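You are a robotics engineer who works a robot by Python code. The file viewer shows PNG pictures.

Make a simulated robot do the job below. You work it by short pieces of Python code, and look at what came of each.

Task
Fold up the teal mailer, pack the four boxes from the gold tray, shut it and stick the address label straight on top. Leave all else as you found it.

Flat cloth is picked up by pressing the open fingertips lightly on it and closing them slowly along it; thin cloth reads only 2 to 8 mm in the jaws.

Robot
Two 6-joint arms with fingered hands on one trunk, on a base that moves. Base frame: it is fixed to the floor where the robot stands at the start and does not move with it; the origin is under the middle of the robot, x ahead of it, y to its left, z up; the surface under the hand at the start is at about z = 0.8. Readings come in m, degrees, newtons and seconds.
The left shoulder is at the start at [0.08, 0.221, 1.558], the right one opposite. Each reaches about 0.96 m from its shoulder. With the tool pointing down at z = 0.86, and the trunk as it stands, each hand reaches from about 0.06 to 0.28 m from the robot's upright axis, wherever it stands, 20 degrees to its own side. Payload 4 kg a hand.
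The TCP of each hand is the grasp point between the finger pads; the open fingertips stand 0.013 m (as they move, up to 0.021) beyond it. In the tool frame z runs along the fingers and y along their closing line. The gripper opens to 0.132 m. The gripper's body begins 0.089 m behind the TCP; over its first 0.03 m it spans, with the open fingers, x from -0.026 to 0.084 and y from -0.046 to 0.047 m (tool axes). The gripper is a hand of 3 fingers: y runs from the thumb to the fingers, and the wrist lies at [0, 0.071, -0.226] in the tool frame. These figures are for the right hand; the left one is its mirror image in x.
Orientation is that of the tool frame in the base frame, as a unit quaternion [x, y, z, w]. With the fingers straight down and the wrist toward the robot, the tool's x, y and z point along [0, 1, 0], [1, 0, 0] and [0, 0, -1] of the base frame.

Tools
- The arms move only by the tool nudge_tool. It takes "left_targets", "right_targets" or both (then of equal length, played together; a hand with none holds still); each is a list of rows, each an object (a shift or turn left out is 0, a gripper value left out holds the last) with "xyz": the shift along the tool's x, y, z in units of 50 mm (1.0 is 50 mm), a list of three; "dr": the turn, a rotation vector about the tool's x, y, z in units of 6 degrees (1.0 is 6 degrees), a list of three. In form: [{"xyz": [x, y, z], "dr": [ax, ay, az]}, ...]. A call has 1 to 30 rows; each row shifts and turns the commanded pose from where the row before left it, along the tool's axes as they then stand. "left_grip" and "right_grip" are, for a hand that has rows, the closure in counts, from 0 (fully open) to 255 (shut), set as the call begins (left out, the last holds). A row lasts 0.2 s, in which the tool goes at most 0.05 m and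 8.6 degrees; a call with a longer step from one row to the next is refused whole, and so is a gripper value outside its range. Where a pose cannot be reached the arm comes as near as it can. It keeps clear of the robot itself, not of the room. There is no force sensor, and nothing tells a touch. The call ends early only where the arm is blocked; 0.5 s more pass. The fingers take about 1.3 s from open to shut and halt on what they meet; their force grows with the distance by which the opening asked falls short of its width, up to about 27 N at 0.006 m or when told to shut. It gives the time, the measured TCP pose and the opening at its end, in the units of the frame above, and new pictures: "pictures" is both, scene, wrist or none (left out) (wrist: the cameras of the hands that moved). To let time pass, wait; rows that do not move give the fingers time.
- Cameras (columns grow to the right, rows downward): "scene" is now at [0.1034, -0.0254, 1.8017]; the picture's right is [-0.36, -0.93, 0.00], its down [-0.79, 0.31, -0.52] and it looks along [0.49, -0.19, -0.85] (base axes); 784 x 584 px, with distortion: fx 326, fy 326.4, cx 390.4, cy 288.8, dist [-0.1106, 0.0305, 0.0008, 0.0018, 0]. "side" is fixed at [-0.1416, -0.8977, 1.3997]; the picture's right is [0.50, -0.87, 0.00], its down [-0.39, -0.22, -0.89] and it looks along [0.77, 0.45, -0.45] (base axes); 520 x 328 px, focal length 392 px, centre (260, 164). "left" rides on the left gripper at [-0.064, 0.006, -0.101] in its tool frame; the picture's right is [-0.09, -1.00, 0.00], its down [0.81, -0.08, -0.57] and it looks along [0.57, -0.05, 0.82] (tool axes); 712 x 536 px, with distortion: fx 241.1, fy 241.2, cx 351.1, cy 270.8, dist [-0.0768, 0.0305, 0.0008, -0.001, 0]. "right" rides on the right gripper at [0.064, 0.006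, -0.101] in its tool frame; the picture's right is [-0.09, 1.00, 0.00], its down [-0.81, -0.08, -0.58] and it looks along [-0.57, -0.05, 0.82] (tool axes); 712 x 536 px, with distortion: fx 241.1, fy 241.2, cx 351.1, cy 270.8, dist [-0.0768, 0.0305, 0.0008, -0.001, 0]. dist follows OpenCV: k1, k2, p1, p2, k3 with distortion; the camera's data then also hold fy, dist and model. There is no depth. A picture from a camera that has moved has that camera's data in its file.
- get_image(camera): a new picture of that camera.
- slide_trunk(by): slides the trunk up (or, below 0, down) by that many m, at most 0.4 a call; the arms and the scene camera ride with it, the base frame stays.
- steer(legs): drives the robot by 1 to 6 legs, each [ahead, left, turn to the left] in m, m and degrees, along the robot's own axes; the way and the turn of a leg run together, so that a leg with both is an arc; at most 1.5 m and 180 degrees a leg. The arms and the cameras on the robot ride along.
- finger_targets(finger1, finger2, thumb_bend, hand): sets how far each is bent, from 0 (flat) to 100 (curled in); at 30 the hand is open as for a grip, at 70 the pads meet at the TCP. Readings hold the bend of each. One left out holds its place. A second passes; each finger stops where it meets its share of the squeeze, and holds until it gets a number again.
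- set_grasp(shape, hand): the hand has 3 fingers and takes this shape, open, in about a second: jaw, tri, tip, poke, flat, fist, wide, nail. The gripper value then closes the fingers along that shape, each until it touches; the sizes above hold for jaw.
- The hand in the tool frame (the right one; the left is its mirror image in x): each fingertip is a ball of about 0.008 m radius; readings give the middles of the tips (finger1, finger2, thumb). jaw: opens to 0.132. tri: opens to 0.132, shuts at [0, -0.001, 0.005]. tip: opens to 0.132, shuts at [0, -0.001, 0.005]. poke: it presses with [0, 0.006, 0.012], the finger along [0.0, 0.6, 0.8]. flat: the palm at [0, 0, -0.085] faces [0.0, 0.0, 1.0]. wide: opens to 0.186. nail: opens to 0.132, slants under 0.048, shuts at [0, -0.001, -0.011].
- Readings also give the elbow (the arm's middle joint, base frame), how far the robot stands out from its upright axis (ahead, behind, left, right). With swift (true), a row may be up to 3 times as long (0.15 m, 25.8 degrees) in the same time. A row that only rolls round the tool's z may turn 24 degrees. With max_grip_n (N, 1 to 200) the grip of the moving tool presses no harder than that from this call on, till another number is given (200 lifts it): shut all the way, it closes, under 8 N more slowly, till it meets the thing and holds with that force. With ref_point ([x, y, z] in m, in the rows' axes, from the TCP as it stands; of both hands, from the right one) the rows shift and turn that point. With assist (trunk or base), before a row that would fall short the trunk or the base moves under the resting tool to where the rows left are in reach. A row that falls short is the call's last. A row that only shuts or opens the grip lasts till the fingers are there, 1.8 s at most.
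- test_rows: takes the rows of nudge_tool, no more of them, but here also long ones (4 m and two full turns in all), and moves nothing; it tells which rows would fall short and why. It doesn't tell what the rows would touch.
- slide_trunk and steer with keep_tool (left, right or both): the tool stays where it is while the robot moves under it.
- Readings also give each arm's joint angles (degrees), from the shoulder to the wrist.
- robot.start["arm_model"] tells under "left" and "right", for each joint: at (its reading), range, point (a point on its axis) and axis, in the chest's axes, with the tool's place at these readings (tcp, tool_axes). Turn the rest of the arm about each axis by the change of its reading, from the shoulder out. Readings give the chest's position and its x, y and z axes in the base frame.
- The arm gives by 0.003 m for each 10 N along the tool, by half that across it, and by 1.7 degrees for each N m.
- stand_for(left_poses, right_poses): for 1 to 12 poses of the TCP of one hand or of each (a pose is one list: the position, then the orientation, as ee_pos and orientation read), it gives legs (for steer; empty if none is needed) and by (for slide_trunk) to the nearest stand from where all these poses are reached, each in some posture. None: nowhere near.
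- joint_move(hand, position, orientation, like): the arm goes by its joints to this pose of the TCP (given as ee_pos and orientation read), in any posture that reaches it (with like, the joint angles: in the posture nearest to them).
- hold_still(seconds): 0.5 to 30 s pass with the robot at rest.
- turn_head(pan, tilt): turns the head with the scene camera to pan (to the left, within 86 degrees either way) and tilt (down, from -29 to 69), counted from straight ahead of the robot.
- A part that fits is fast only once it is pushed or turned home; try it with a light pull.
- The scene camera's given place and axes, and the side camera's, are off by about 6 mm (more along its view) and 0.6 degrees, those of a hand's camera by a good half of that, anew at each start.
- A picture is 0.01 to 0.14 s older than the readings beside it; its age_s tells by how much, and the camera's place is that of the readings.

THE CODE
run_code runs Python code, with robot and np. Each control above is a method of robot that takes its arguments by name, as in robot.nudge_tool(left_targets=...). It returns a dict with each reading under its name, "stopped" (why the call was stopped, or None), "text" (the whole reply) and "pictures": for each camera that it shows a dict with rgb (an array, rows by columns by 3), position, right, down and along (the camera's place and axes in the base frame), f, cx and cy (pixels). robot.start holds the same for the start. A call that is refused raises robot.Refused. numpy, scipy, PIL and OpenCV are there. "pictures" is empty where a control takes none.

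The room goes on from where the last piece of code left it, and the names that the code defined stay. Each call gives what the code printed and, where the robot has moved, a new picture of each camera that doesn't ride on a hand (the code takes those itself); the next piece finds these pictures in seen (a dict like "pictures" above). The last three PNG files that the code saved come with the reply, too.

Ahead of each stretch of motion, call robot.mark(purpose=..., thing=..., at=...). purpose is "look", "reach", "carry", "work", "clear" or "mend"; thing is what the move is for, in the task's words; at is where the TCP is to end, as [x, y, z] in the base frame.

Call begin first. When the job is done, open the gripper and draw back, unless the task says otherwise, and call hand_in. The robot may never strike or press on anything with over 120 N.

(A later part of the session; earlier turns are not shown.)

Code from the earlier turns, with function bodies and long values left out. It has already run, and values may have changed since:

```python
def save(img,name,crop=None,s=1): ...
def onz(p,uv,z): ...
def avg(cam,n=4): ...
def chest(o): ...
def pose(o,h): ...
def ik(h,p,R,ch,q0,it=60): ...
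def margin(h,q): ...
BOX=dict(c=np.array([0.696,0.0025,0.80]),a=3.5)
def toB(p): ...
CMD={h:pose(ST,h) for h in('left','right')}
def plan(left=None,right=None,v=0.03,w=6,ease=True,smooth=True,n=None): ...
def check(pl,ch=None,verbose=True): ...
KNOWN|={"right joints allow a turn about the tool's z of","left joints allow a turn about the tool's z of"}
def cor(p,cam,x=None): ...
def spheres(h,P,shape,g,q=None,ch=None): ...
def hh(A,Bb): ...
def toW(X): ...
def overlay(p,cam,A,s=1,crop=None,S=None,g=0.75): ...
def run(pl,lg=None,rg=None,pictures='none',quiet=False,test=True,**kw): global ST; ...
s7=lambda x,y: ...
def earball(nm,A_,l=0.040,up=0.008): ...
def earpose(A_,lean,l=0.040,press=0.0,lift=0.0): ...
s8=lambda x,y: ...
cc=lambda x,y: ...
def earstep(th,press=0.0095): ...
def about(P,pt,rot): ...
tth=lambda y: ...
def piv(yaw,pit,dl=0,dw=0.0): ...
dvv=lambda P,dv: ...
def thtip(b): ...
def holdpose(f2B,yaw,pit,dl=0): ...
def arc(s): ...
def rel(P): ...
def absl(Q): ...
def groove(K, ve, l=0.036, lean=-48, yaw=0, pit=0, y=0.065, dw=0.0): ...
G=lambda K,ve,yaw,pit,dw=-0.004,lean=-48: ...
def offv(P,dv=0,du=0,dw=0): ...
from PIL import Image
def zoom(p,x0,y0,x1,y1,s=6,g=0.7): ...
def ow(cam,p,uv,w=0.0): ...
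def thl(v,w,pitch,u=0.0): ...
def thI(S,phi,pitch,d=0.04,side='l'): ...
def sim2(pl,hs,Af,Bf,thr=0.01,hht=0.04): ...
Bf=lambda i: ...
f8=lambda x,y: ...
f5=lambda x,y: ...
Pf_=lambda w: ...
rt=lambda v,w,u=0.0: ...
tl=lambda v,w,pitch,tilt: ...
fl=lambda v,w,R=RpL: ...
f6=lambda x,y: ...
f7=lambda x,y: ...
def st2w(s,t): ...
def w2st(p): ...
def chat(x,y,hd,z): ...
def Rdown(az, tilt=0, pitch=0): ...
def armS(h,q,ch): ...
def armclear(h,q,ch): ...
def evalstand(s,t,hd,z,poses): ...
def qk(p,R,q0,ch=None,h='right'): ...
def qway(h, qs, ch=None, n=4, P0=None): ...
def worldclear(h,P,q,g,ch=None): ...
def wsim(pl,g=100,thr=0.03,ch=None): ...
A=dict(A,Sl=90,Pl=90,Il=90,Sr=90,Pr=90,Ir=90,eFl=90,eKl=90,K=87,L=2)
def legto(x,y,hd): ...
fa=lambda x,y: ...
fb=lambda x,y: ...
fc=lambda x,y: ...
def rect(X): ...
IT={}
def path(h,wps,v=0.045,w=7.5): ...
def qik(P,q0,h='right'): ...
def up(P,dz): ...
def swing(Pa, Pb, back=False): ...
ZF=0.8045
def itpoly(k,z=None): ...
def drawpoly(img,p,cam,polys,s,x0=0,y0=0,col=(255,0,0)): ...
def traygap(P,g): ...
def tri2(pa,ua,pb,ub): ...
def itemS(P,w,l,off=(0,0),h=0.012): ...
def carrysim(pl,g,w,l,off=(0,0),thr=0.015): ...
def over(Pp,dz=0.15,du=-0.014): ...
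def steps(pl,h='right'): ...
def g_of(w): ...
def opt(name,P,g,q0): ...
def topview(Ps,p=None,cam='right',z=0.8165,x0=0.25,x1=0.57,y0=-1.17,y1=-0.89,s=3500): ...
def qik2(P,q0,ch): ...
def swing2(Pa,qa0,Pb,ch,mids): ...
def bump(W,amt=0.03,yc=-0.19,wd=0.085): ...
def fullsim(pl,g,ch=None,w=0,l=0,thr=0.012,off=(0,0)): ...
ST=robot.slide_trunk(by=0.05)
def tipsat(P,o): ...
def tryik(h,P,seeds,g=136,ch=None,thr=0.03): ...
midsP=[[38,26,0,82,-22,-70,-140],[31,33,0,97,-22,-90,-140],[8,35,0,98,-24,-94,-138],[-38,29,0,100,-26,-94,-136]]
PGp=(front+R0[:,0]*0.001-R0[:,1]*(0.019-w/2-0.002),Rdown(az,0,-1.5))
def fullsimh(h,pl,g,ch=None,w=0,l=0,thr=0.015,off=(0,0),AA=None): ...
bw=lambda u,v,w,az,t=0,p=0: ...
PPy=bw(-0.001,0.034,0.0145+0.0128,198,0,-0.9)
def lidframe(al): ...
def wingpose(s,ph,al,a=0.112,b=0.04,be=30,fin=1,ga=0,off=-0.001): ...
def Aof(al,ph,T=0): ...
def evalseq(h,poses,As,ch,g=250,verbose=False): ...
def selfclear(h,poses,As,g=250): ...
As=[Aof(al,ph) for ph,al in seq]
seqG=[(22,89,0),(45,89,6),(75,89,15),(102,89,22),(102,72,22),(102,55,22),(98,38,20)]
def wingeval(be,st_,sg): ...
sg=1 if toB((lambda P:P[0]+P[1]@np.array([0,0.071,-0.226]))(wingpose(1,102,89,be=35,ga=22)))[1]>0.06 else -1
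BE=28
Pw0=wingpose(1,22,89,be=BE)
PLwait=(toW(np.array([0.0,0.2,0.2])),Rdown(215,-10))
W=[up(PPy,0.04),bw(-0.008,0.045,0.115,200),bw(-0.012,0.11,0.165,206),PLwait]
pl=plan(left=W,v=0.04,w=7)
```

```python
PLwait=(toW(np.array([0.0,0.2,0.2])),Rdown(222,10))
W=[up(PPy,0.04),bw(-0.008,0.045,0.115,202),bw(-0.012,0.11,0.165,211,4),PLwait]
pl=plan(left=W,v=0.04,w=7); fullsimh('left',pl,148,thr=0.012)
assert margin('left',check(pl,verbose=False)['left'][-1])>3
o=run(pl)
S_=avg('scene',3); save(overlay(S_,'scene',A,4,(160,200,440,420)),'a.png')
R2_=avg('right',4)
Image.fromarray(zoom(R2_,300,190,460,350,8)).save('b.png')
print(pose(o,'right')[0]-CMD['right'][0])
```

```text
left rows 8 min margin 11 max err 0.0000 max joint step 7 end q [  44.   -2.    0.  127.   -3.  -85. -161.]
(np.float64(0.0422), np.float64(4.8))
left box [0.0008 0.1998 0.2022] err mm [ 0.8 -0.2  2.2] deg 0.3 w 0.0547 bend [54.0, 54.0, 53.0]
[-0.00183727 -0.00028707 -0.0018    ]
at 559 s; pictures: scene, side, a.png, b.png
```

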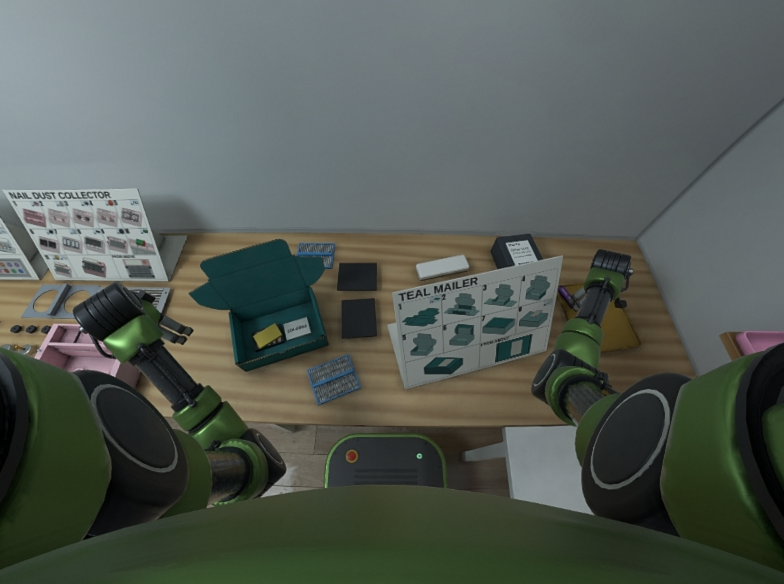

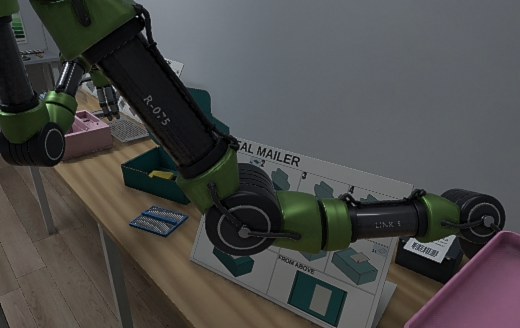

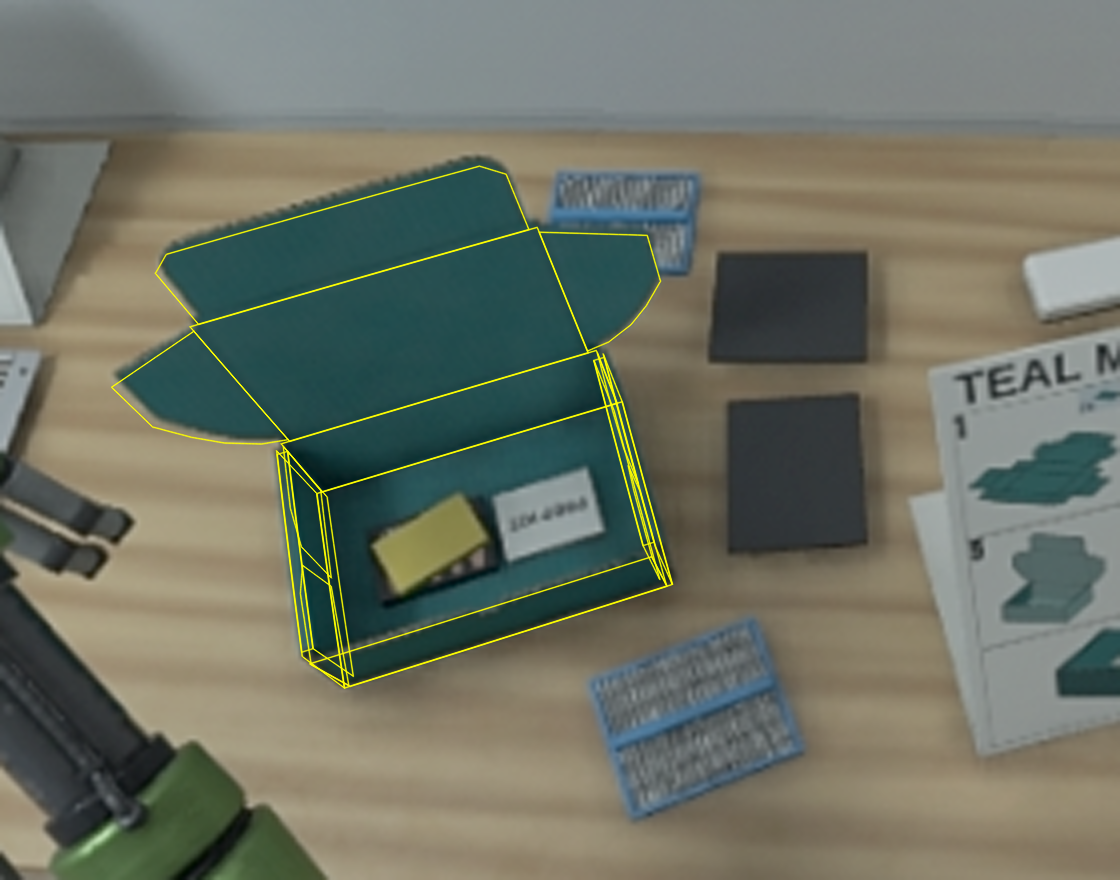

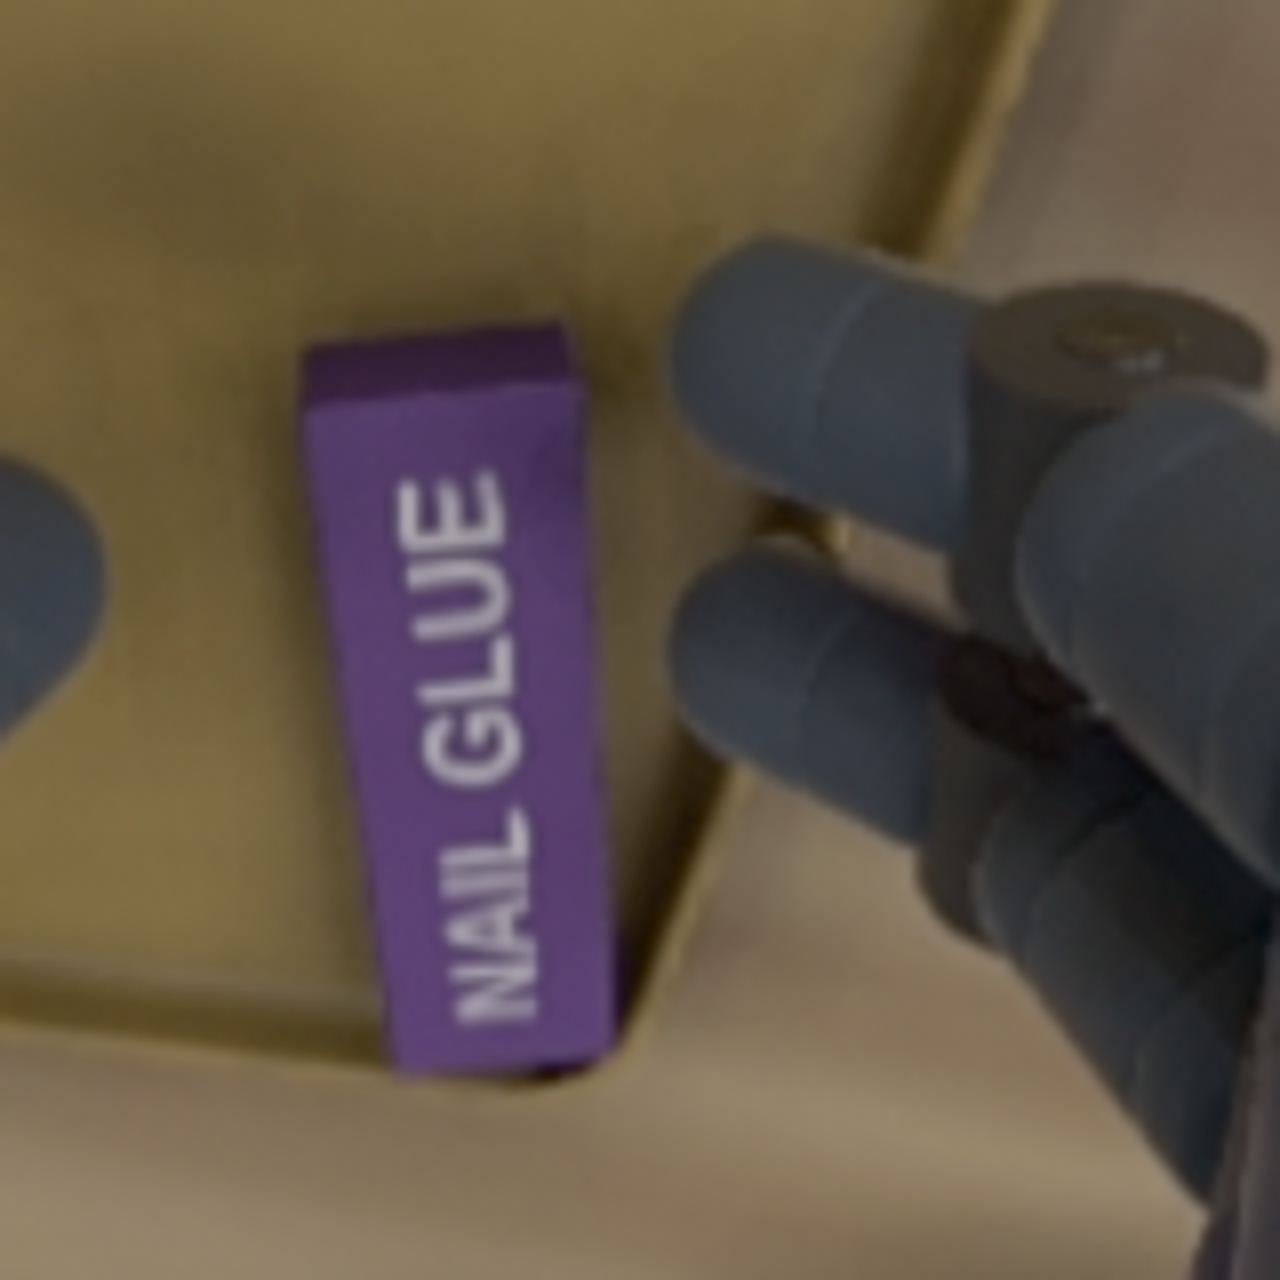

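```python
q2=cor(R2_,'right'); px=lambda L:(np.array(L)+0.5)/8-0.5+[300,190]
Bt=onz(q2,px([(304,352),(562,322)]),ZF); print(Bt.round(4))
for z in (0.813,0.815,0.817,0.819,0.821):
    print(z,((onz(q2,px([(305,408),(581,381)]),z)-Bt)[:,:2]*1000).round(1).tolist())
Tp=onz(q2,px([(305,408),(581,381),(617,1052),(394,1076)]),0.818); print(Tp.round(4),np.linalg.norm(Tp-np.roll(Tp,1,0),axis=1).round(4))
print('rim inner top',onz(q2,px([(1012,0),(922,250),(733,765),(640,1000)]),ZF+0.008).round(4))
print('rim foot',onz(q2,px([(965,0),(878,235),(695,735),(620,950)]),ZF).round(4))
print((PGp[0]+np.array(o['right_fingertips'])@PGp[1].T).round(4))
```

```text
[[ 0.4564 -0.9936  0.8045]
 [ 0.4536 -0.9722  0.8045]]
0.813 [[0.7, 0.2], [1.1, 0.8]]
0.815 [[-0.3, 0.3], [0.0, 0.5]]
0.817 [[-1.4, 0.3], [-1.0, 0.2]]
0.819 [[-2.5, 0.4], [-2.0, -0.0]]
0.821 [[-3.5, 0.4], [-3.0, -0.3]]
[[ 0.4545 -0.9932  0.818 ]
 [ 0.4521 -0.9721  0.818 ]
 [ 0.5259 -0.9637  0.818 ]
 [ 0.5289 -0.9857  0.818 ]] [0.0748 0.0212 0.0742 0.0222]
rim inner top [[ 0.4241 -0.9421  0.8125]
 [ 0.4435 -0.9456  0.8125]
 [ 0.4941 -0.9548  0.8125]
 [ 0.5243 -0.9609  0.8125]]
rim foot [[ 0.4265 -0.943   0.8045]
 [ 0.4457 -0.9469  0.8045]
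 [ 0.4968 -0.9569  0.8045]
 [ 0.525  -0.9619  0.8045]]
[[ 0.4401 -0.9632  0.8127]
 [ 0.4646 -0.961   0.8123]
 [ 0.4568 -1.0163  0.8116]]
at 559 s; pictures: none, as the robot has not moved
```

```python
P1=(PGp[0]+[0.0005,0.0005,0.0],PGp[1]); P2_=(P1[0]+[0.009,-0.0035,0.0004],PGp[1]); P3=(P1[0]+[0.026,-0.0065,0.0],PGp[1])
robot.mark(purpose='reach',thing='purple box on the gold tray',at=P3[0].tolist())
o=run(plan(right=[up(P1,0.012),P1],v=0.009)); print(pose(o,'right')[0],o['right_fingertips'])
e=pose(o,'right')[0]-P1[0]
if e[2]<0.003:
    o=run(plan(right=[P2_,P3],v=0.008)); print(pose(o,'right')[0],o['right_fingertips'])
R_=avg('right',3); Image.fromarray(zoom(R_,260,190,460,370,7)).save('b.png')
```

```text
right box [-0.2126 -0.8644  0.014 ] err mm [-0.2 -1.1  0.9] deg 0.6 w 0.0374 bend [59.0, 59.0, 58.0]
[ 0.4546 -0.9893  0.8177] [[0.0115, 0.0267, 0.0048], [-0.0131, 0.0264, 0.0052], [-0.0007, -0.0274, 0.0034]]
right box [-0.1876 -0.8698  0.0156] err mm [-1.   0.5  2.5] deg 0.8 w 0.0364 bend [59.0, 59.0, 59.0]
[ 0.4797 -0.9942  0.8193] [[0.0115, 0.0267, 0.0048], [-0.0131, 0.0264, 0.0052], [0.0004, -0.0272, 0.0037]]
at 562 s; pictures: scene, side, b.png
```

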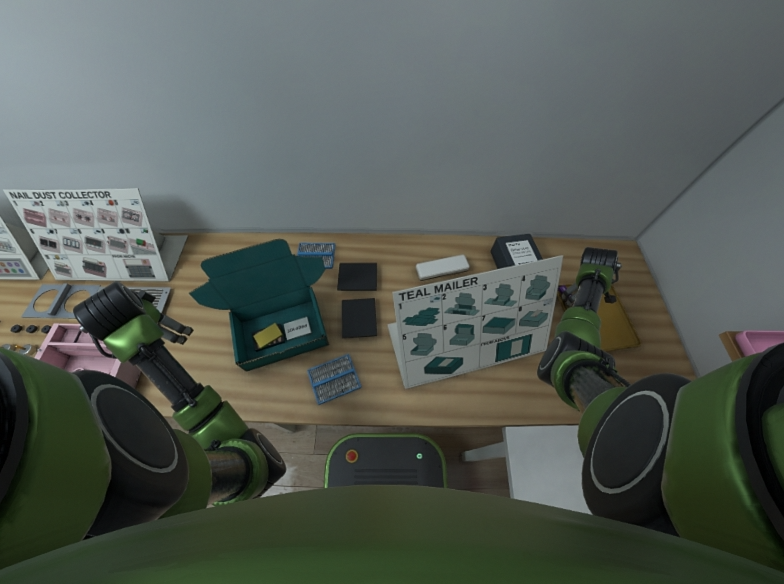

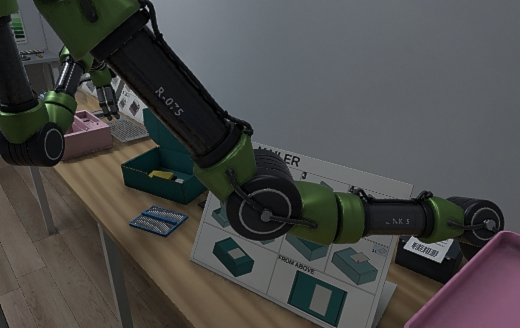

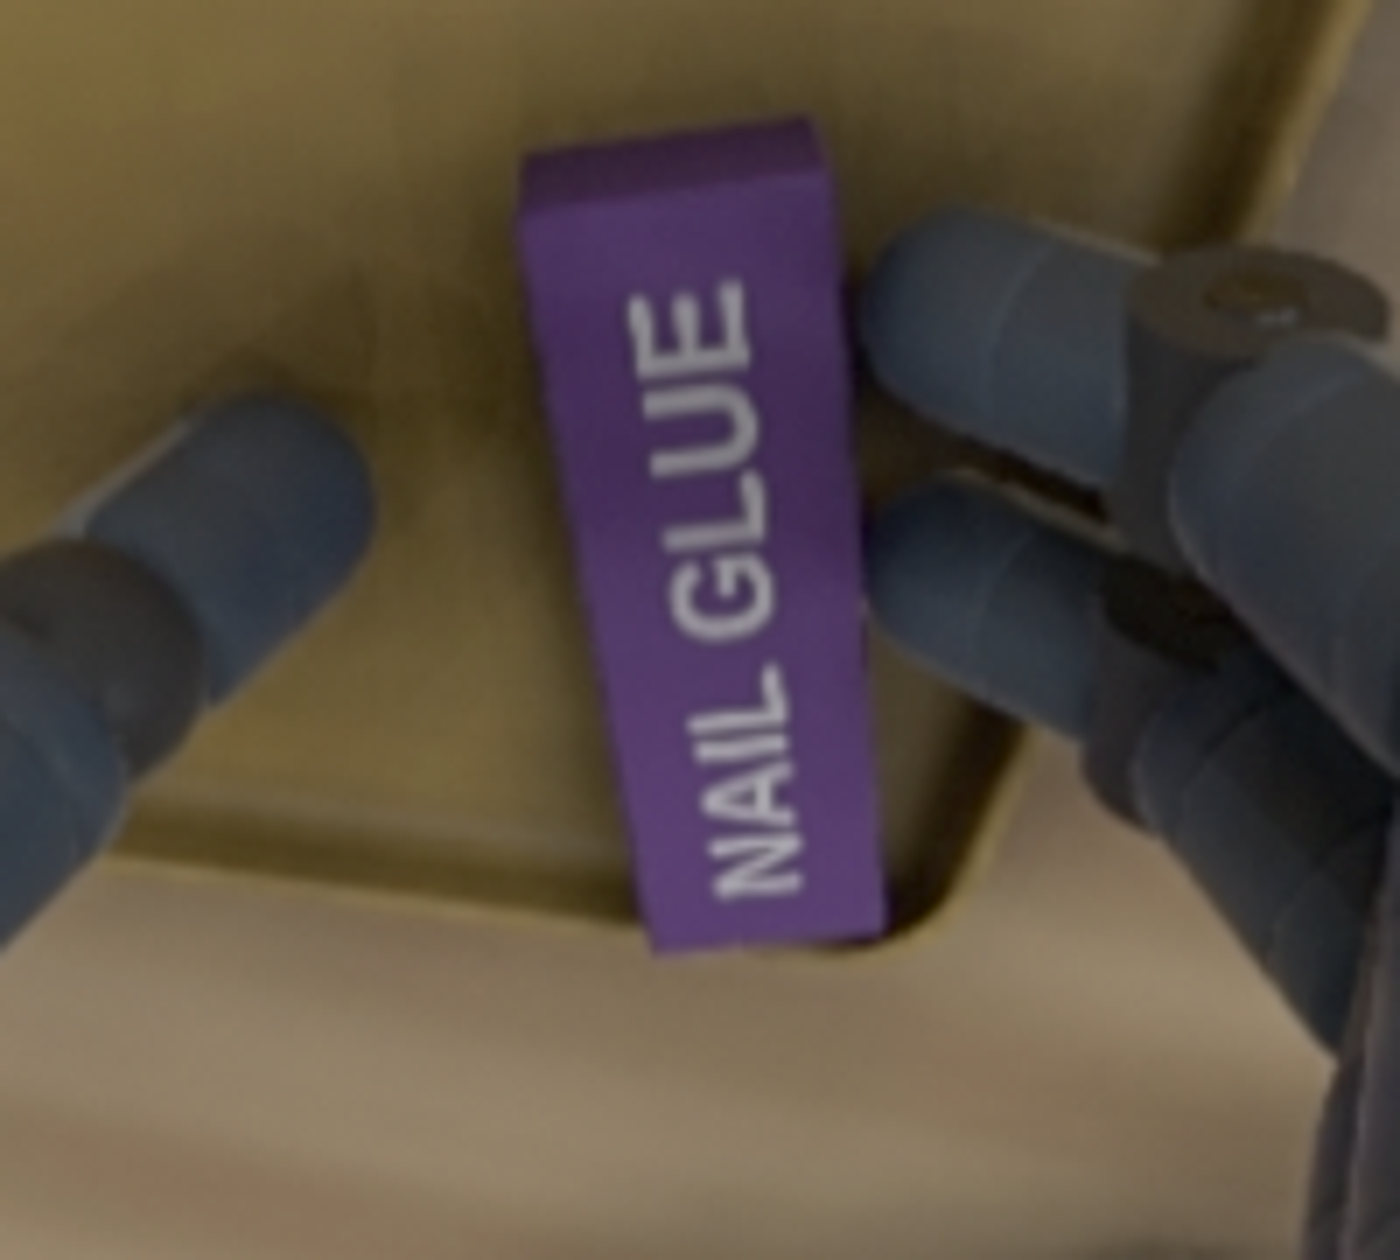

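```python
P4=(P3[0]+[-0.001,0.0005,-0.0028],P3[1])
o=run({'right':[P4]*5},rg=255,max_grip_n=6); print(pose(o,'right')[0],o['right_fingertips'])
Pm_=pose(o,'right'); print((Pm_[0]+np.array(o['right_fingertips'])@Pm_[1].T).round(4))
R_=avg('right',3); Image.fromarray(zoom(R_,260,190,460,370,7)).save('b.png')
```

```text
right box [-0.186  -0.8732  0.0148] err mm [ 1.6 -3.3  4.5] deg 1.0 w 0.019 bend [66.0, 65.0, 63.0]
[ 0.4814 -0.9975  0.8185] [[0.0118, 0.0143, 0.0044], [-0.0117, 0.0166, 0.0048], [0.0004, -0.0198, 0.0032]]
[[ 0.4682 -0.9844  0.8142]
 [ 0.4914 -0.9798  0.8138]
 [ 0.483  -1.0172  0.8151]]
at 564 s; pictures: scene, side, b.png
```

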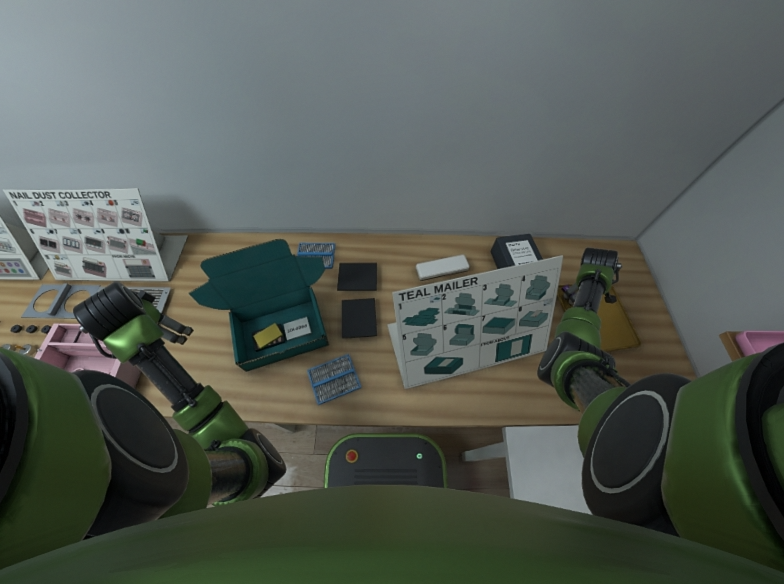

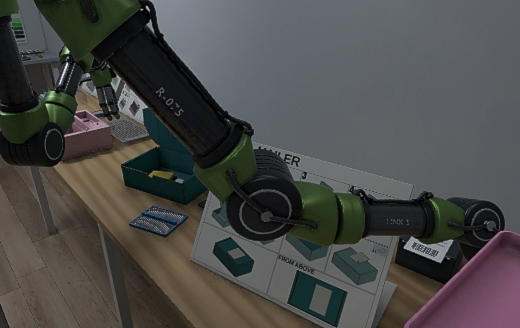

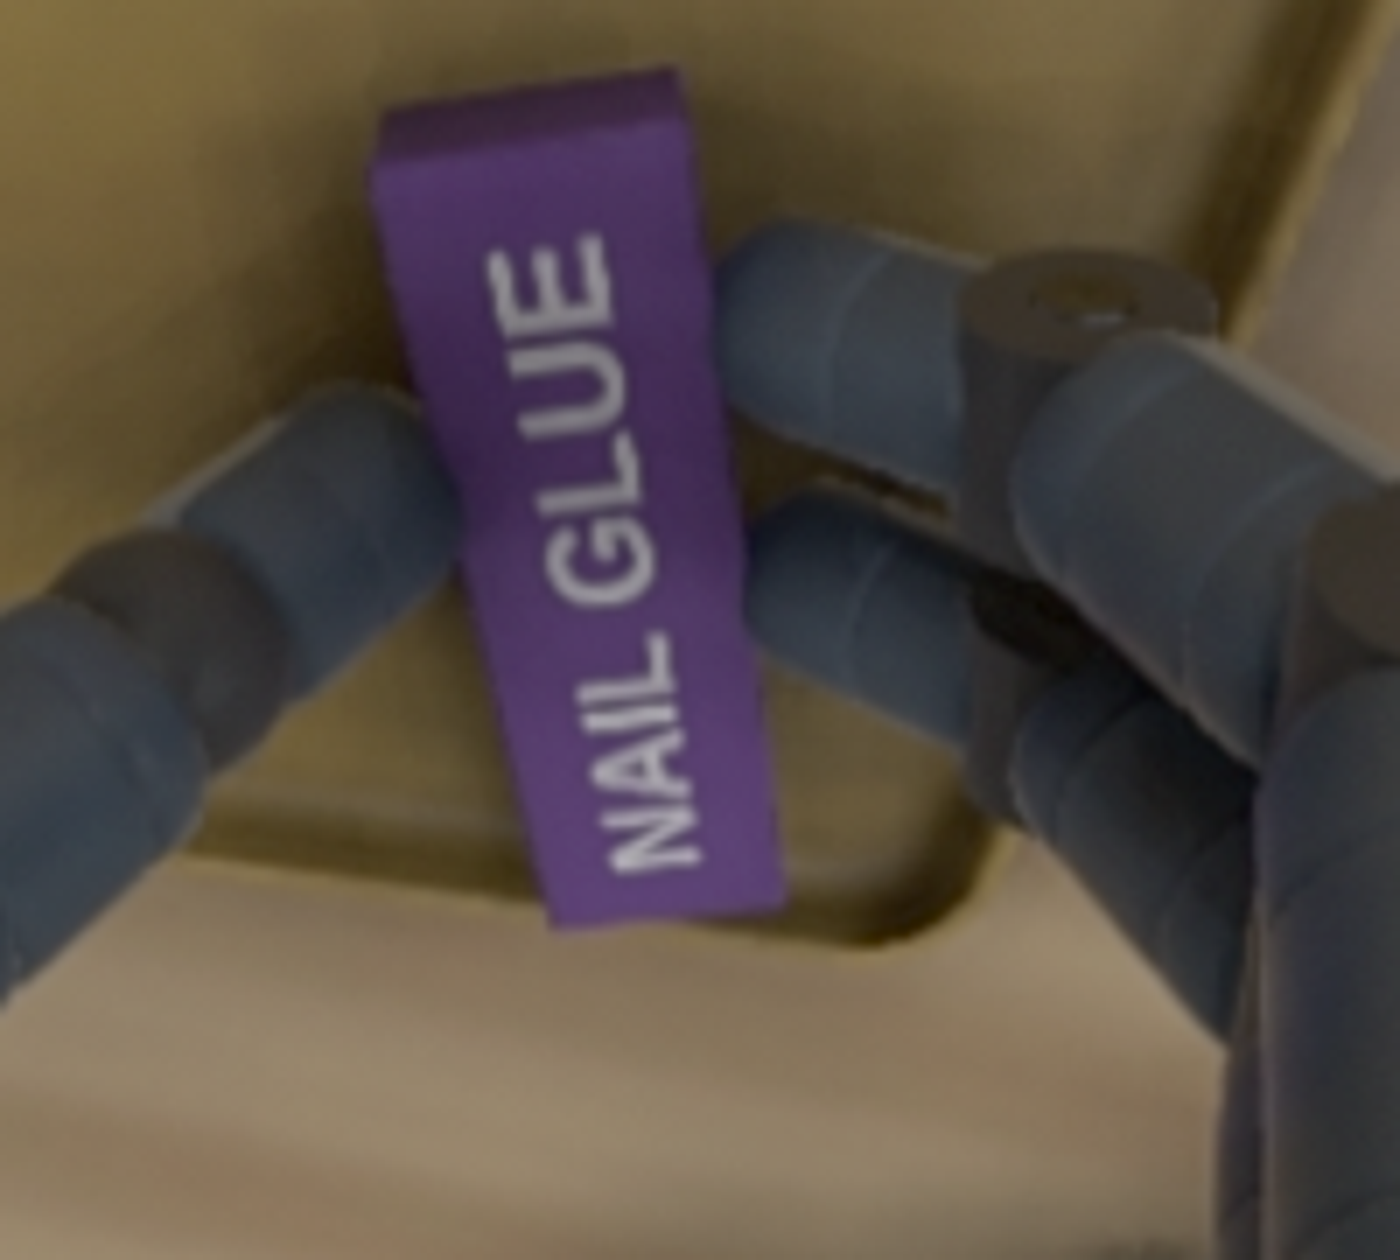

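```python
PPp=bw(-0.001,-0.058,0.0025+0.009+0.0125,BOX['a']+180,0,-1.5)
robot.mark(purpose='carry',thing='purple box into the mailer',at=PPp[0].tolist())
P5=(P4[0]+[-0.006,-0.008,0.035],P4[1])
o=run(plan(right=[up(P4,0.01),P5],v=0.012)); print(pose(o,'right')[0],o['right_fingertips'])
Ra=avg('right',2); o2=robot.hold_still(seconds=1.0); Rb=avg('right',2); print(o2['right_fingertips'],o2['right_grip_width'])
Image.fromarray(np.hstack([zoom(Ra,290,190,410,340,7),zoom(Rb,290,190,410,340,7)])).save('b.png')
W=bump(swing2((P5[0]+[-0.002,-0.003,0.015],P5[1]),[33,25,0,59,-26,-53,-137],over(PPp,0.12,-0.010),chest(ST),midsP),0.03,-0.26,0.08)+[over(PPp,0.07,-0.004),over(PPp,0.03,0)]
pl=plan(right=W,v=0.047,w=7.9); fullsim(pl,215,None,0.022,0.077,off=(-0.014,0))
```

```text
right box [-0.1927 -0.8786  0.0436] err mm [ 1.  -0.9 -1.7] deg 0.2 w 0.0187 bend [66.0, 65.0, 63.0]
[ 0.4748 -1.0031  0.8473] [[0.0118, 0.0143, 0.0044], [-0.0117, 0.0166, 0.0048], [0.0004, -0.0198, 0.0032]]
[[0.0118, 0.0143, 0.0044], [-0.0117, 0.0166, 0.0048], [0.0004, -0.0198, 0.0032]] 0.0187
right rows 33 min margin 20 max err 0.0000 max joint step 7 end q [ -54.   28.    0.   62.  -24.  -59. -139.]
(np.float64(0.0489), np.float64(6.4))
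at 566 s; pictures: scene, side, b.png
```

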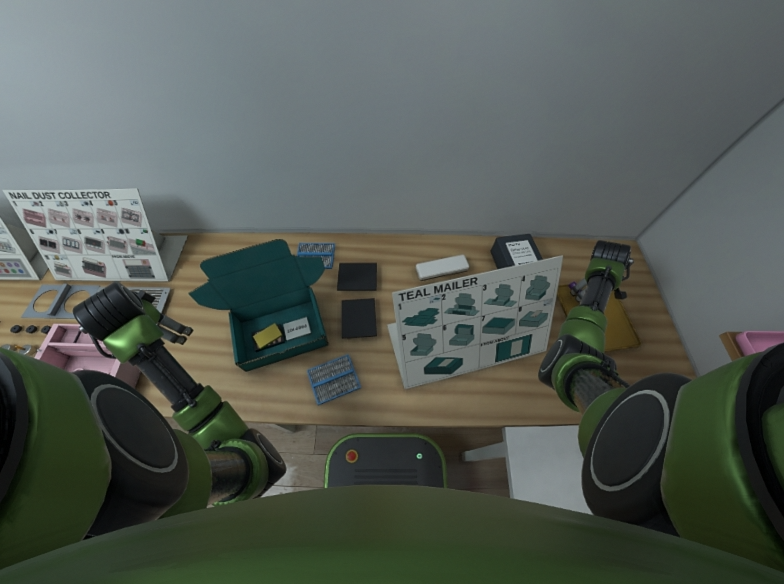

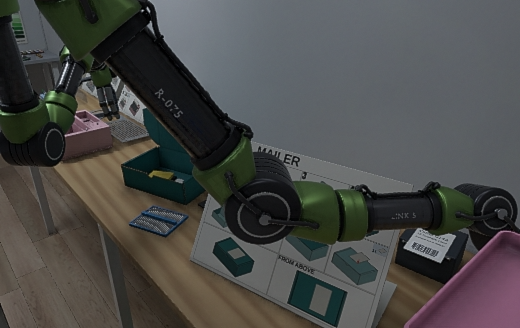

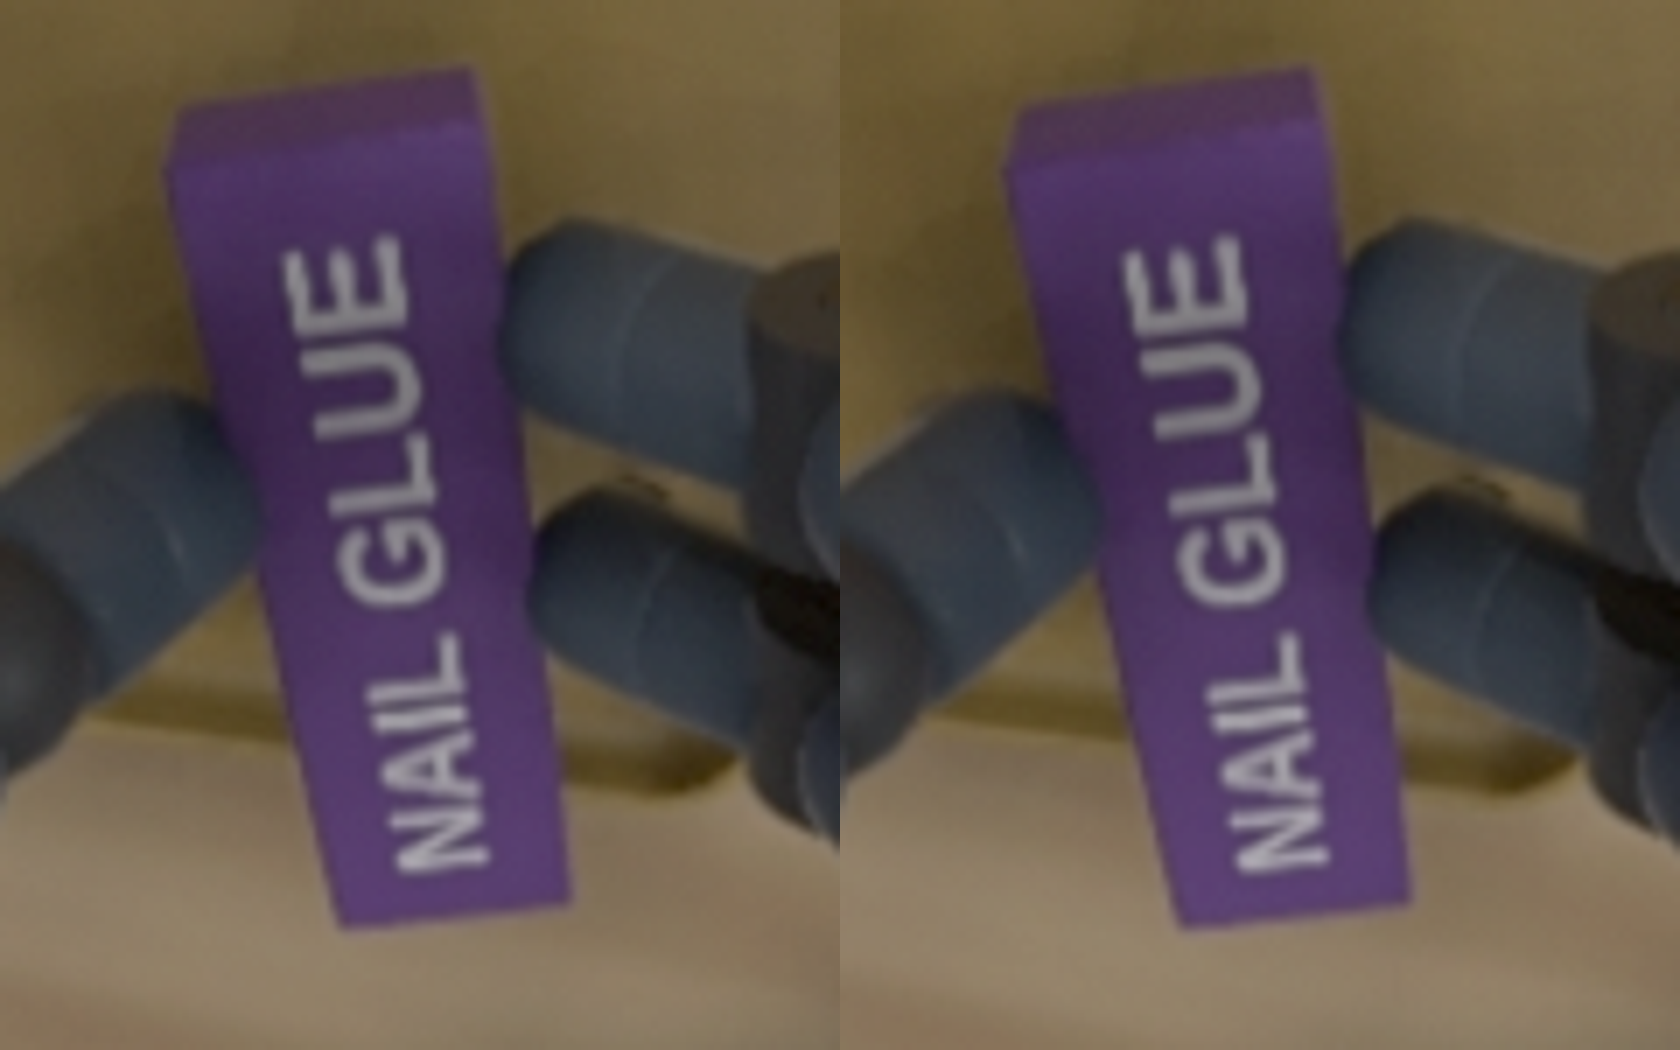

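```python
PPp=bw(-0.001,-0.062,0.0025+0.009+0.0125,BOX['a']+180,0,-1.5)
W=bump(swing2((P5[0]+[-0.002,-0.003,0.015],P5[1]),[33,25,0,59,-26,-53,-137],over(PPp,0.12,-0.010),chest(ST),midsP),0.03,-0.26,0.08)+[over(PPp,0.07,-0.004),over(PPp,0.03,0),up(PPp,0.012)]
pl=plan(right=W,v=0.046,w=7.9); fullsim(pl,215,None,0.022,0.077,off=(-0.014,0))
o=run(pl); print(o['right_fingertips'])
R_=avg('right',2); save(overlay(R_,'right',A,2),'a.png')
```

```text
right rows 34 min margin 20 max err 0.0000 max joint step 7 end q [ -53.   28.    0.   59.  -25.  -56. -138.]
(np.float64(0.0479), np.float64(6.3))
right box [-0.0022 -0.0595  0.0355] err mm [-1.2  2.5 -0.5] deg 0.3 w 0.0171 bend [66.0, 66.0, 64.0]
[[0.0126, 0.0138, 0.0049], [-0.0114, 0.0148, 0.0048], [0.0004, -0.0198, 0.0032]]
at 575 s; pictures: scene, side, a.png
```

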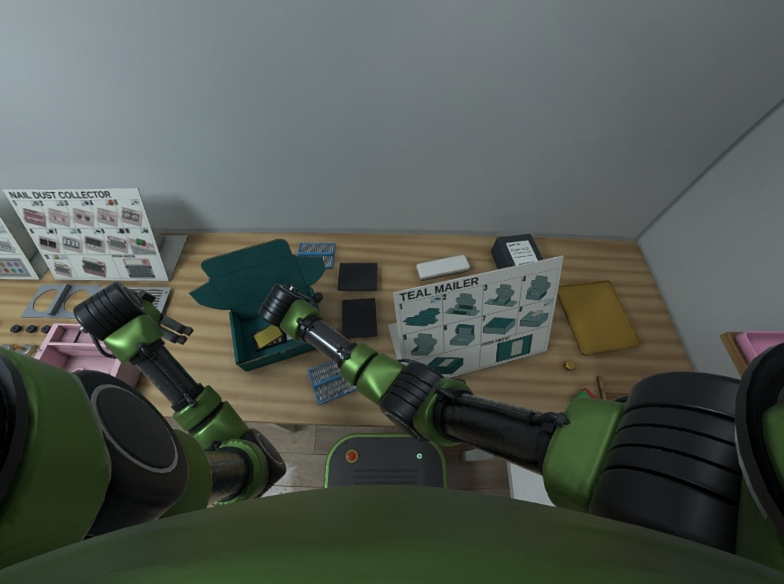

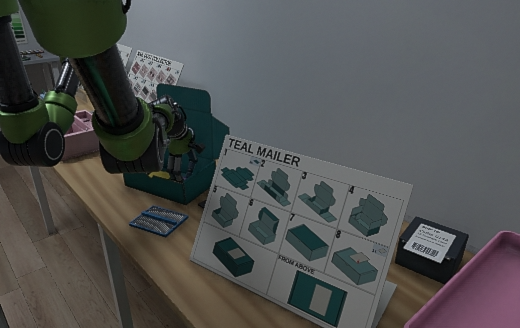

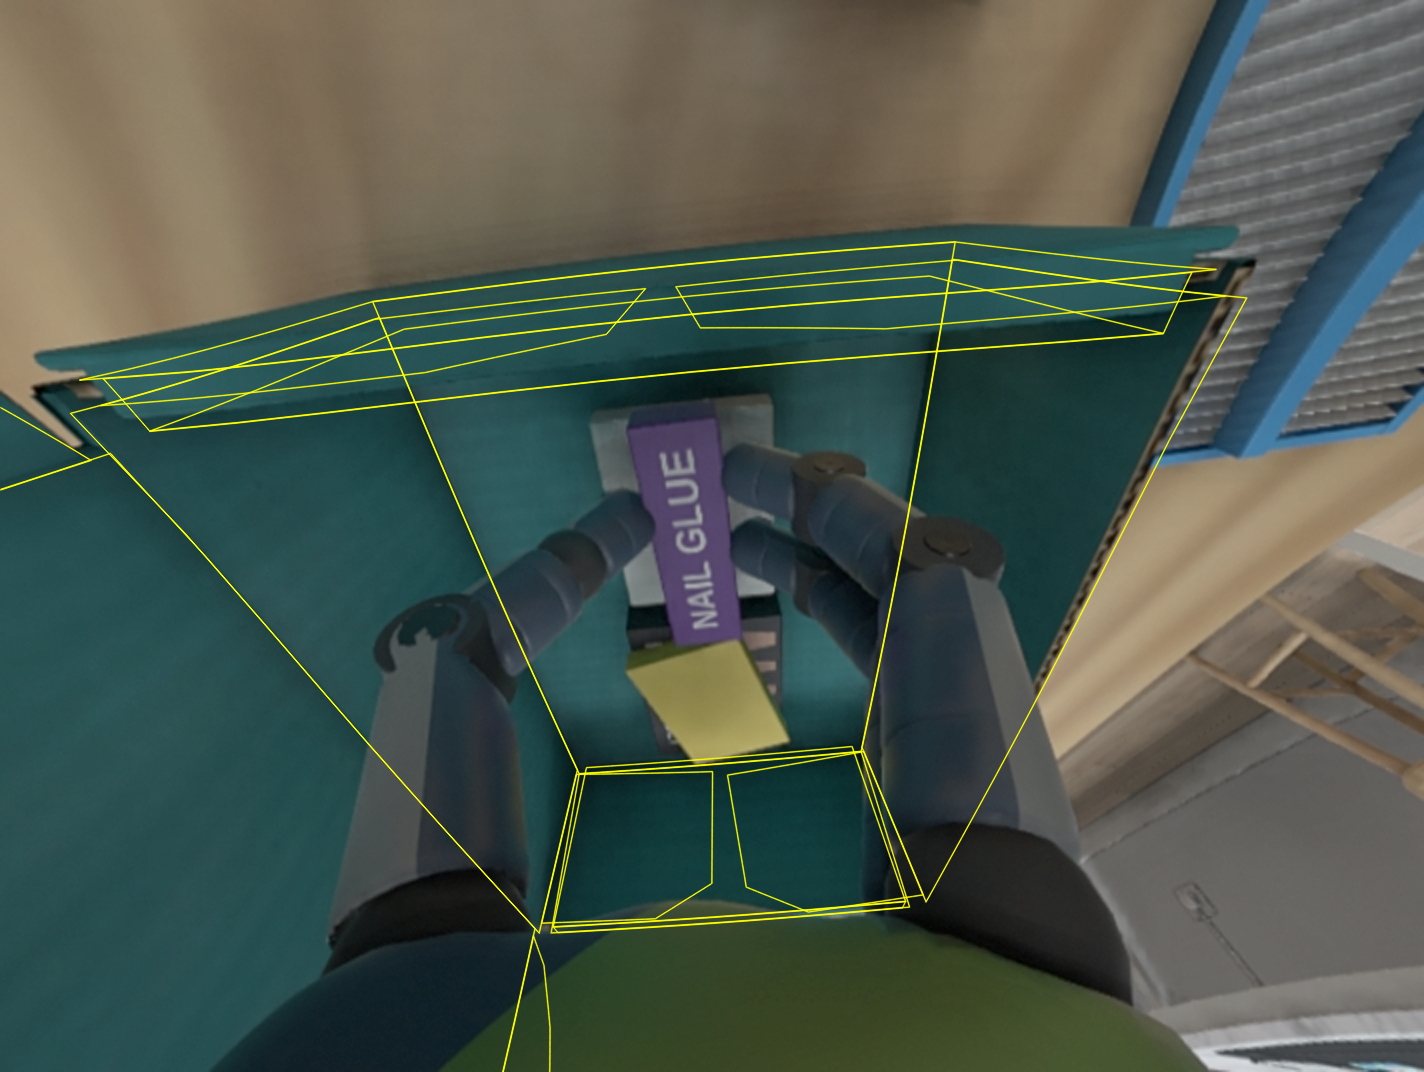

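```python
PPp2=offv(PPp,dv=-0.001,dw=0.0008)
o=run(plan(right=[PPp2],v=0.006))
PRwait=(toW(np.array([0.0,-0.2,0.2])),Rdown(145,-10))
robot.mark(purpose='clear',thing='purple box in the mailer',at=PRwait[0].tolist())
gO=170
o=run({'right':[PPp2]*2},rg=gO)
IT.pop('purple',None)
R_=avg('right',2); save(overlay(R_,'right',None,2),'a.png')
W=[up(PPp2,0.04),bw(-0.008,-0.068,0.115,176),bw(-0.012,-0.125,0.165,162,-4),PRwait]
pl=plan(right=W,v=0.04,w=7); fullsimh('right',pl,gO,thr=0.012)
for f in (0,0.5,1):
    ch=chat(0.13-0.01*f,-0.266+0.126*f,-18.2*(1-f),1.435+0.045*f); q_,e=ik('right',*PRwait,ch,np.array([-30,20,0,100,0,-70,-130.]),200); print(q_.round(0),e,{k:round(v*1000) for k,v in worldclear('right',PRwait,q_,gO,ch).items()})
```

```text
right box [-0.0025 -0.0625  0.0239] err mm [-1.5  0.5 -0.9] deg 0.2 w 0.0171 bend [66.0, 66.0, 64.0]
right box [-0.0022 -0.0614  0.0239] err mm [-1.2  1.6 -0.9] deg 0.3 w 0.0437 bend [57.0, 57.0, 56.0]
right rows 8 min margin 27 max err 0.0000 max joint step 8 end q [ -41.   19.    0.  100.  -28.  -88. -126.]
(np.float64(0.0389), np.float64(7.2))
[ -41.   19.    0.   99.  -28.  -88. -125.] 4.9810090506666254e-05 {'shelfA': 318, 'cardA': 90, 'shelfH': 627, 'cardH': 54}
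[ -26.   11.    0.  108.  -25.  -85. -130.] 1.7024261051576313e-05 {'shelfA': 377, 'cardA': 98, 'shelfH': 627, 'cardH': 54}
[  -7.    3.    0.  113.  -20.  -80. -137.] 1.0755628663510116e-06 {'shelfA': 437, 'cardA': 113, 'shelfH': 627, 'cardH': 54}
at 577 s; pictures: scene, side, a.png
```

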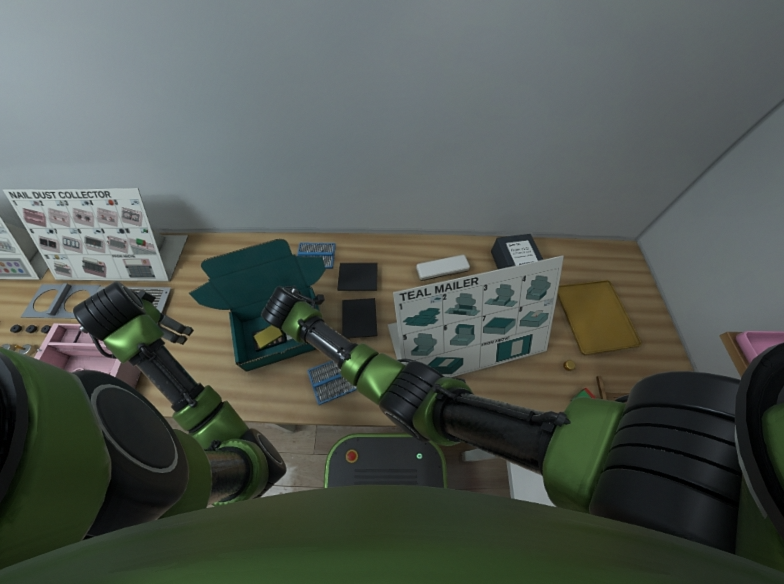

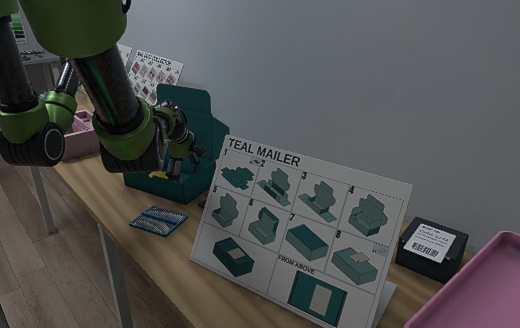

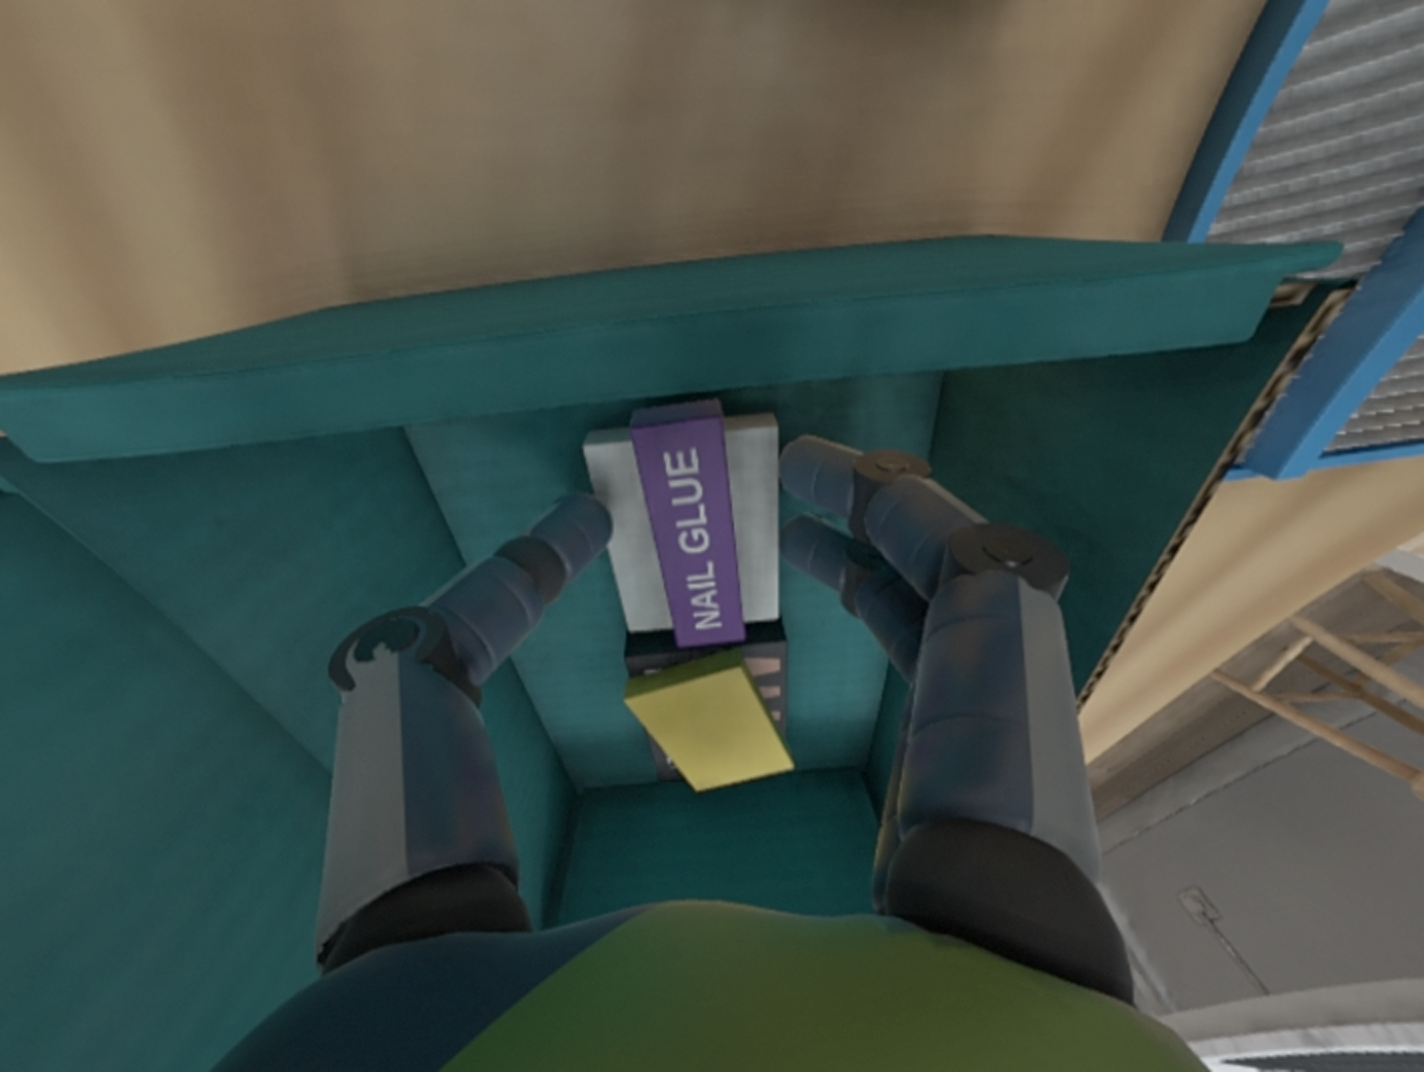

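```python
PRwait=(toW(np.array([0.015,-0.185,0.225])),Rdown(150,-15))
W=[up(PPp2,0.04),bw(-0.008,-0.068,0.115,176),bw(-0.010,-0.12,0.175,164,-6),PRwait]
pl=plan(right=W,v=0.04,w=7); fullsimh('right',pl,gO,thr=0.012)
o=run(pl)
leg=legto(0.118,-0.142,0); print(leg)
robot.mark(purpose='reach',thing='wings of the mailer lid',at=PRwait[0].tolist())
ST=robot.steer(legs=[leg],keep_tool='both'); print(ST['stopped'],ST['robot x, y, heading'],ST['chest position'])
print([ln for ln in ST['text'].split('\n') if ln.split(':')[0] not in KNOWN])
for h in('left','right'): print(h,toB(pose(ST,h)[0]),ST[h+'_joint angles'])
```

```text
right rows 8 min margin 29 max err 0.0000 max joint step 8 end q [ -40.   21.    0.  101.  -22.  -86. -129.]
(np.float64(0.0408), np.float64(6.7))
right box [ 0.0117 -0.1837  0.2236] err mm [-3.3  1.3 -1.4] deg 0.2 w 0.0433 bend [57.0, 57.0, 57.0]
[-0.02789691666949416, 0.12337067563037596, 18.2]
None [0.1204, -0.1433, -0.5] [0.1224, -0.1417, 1.4342]
[]
left [0.00194619 0.19418291 0.20155399] [-3.2, 3.8, 0.0, 121.3, -21.3, -89.4, -138.0]
right [ 0.01090373 -0.19061545  0.22405399] [-5.9, 6.8, 0.0, 121.3, -12.3, -87.6, -142.4]
at 583 s; pictures: scene, side
```

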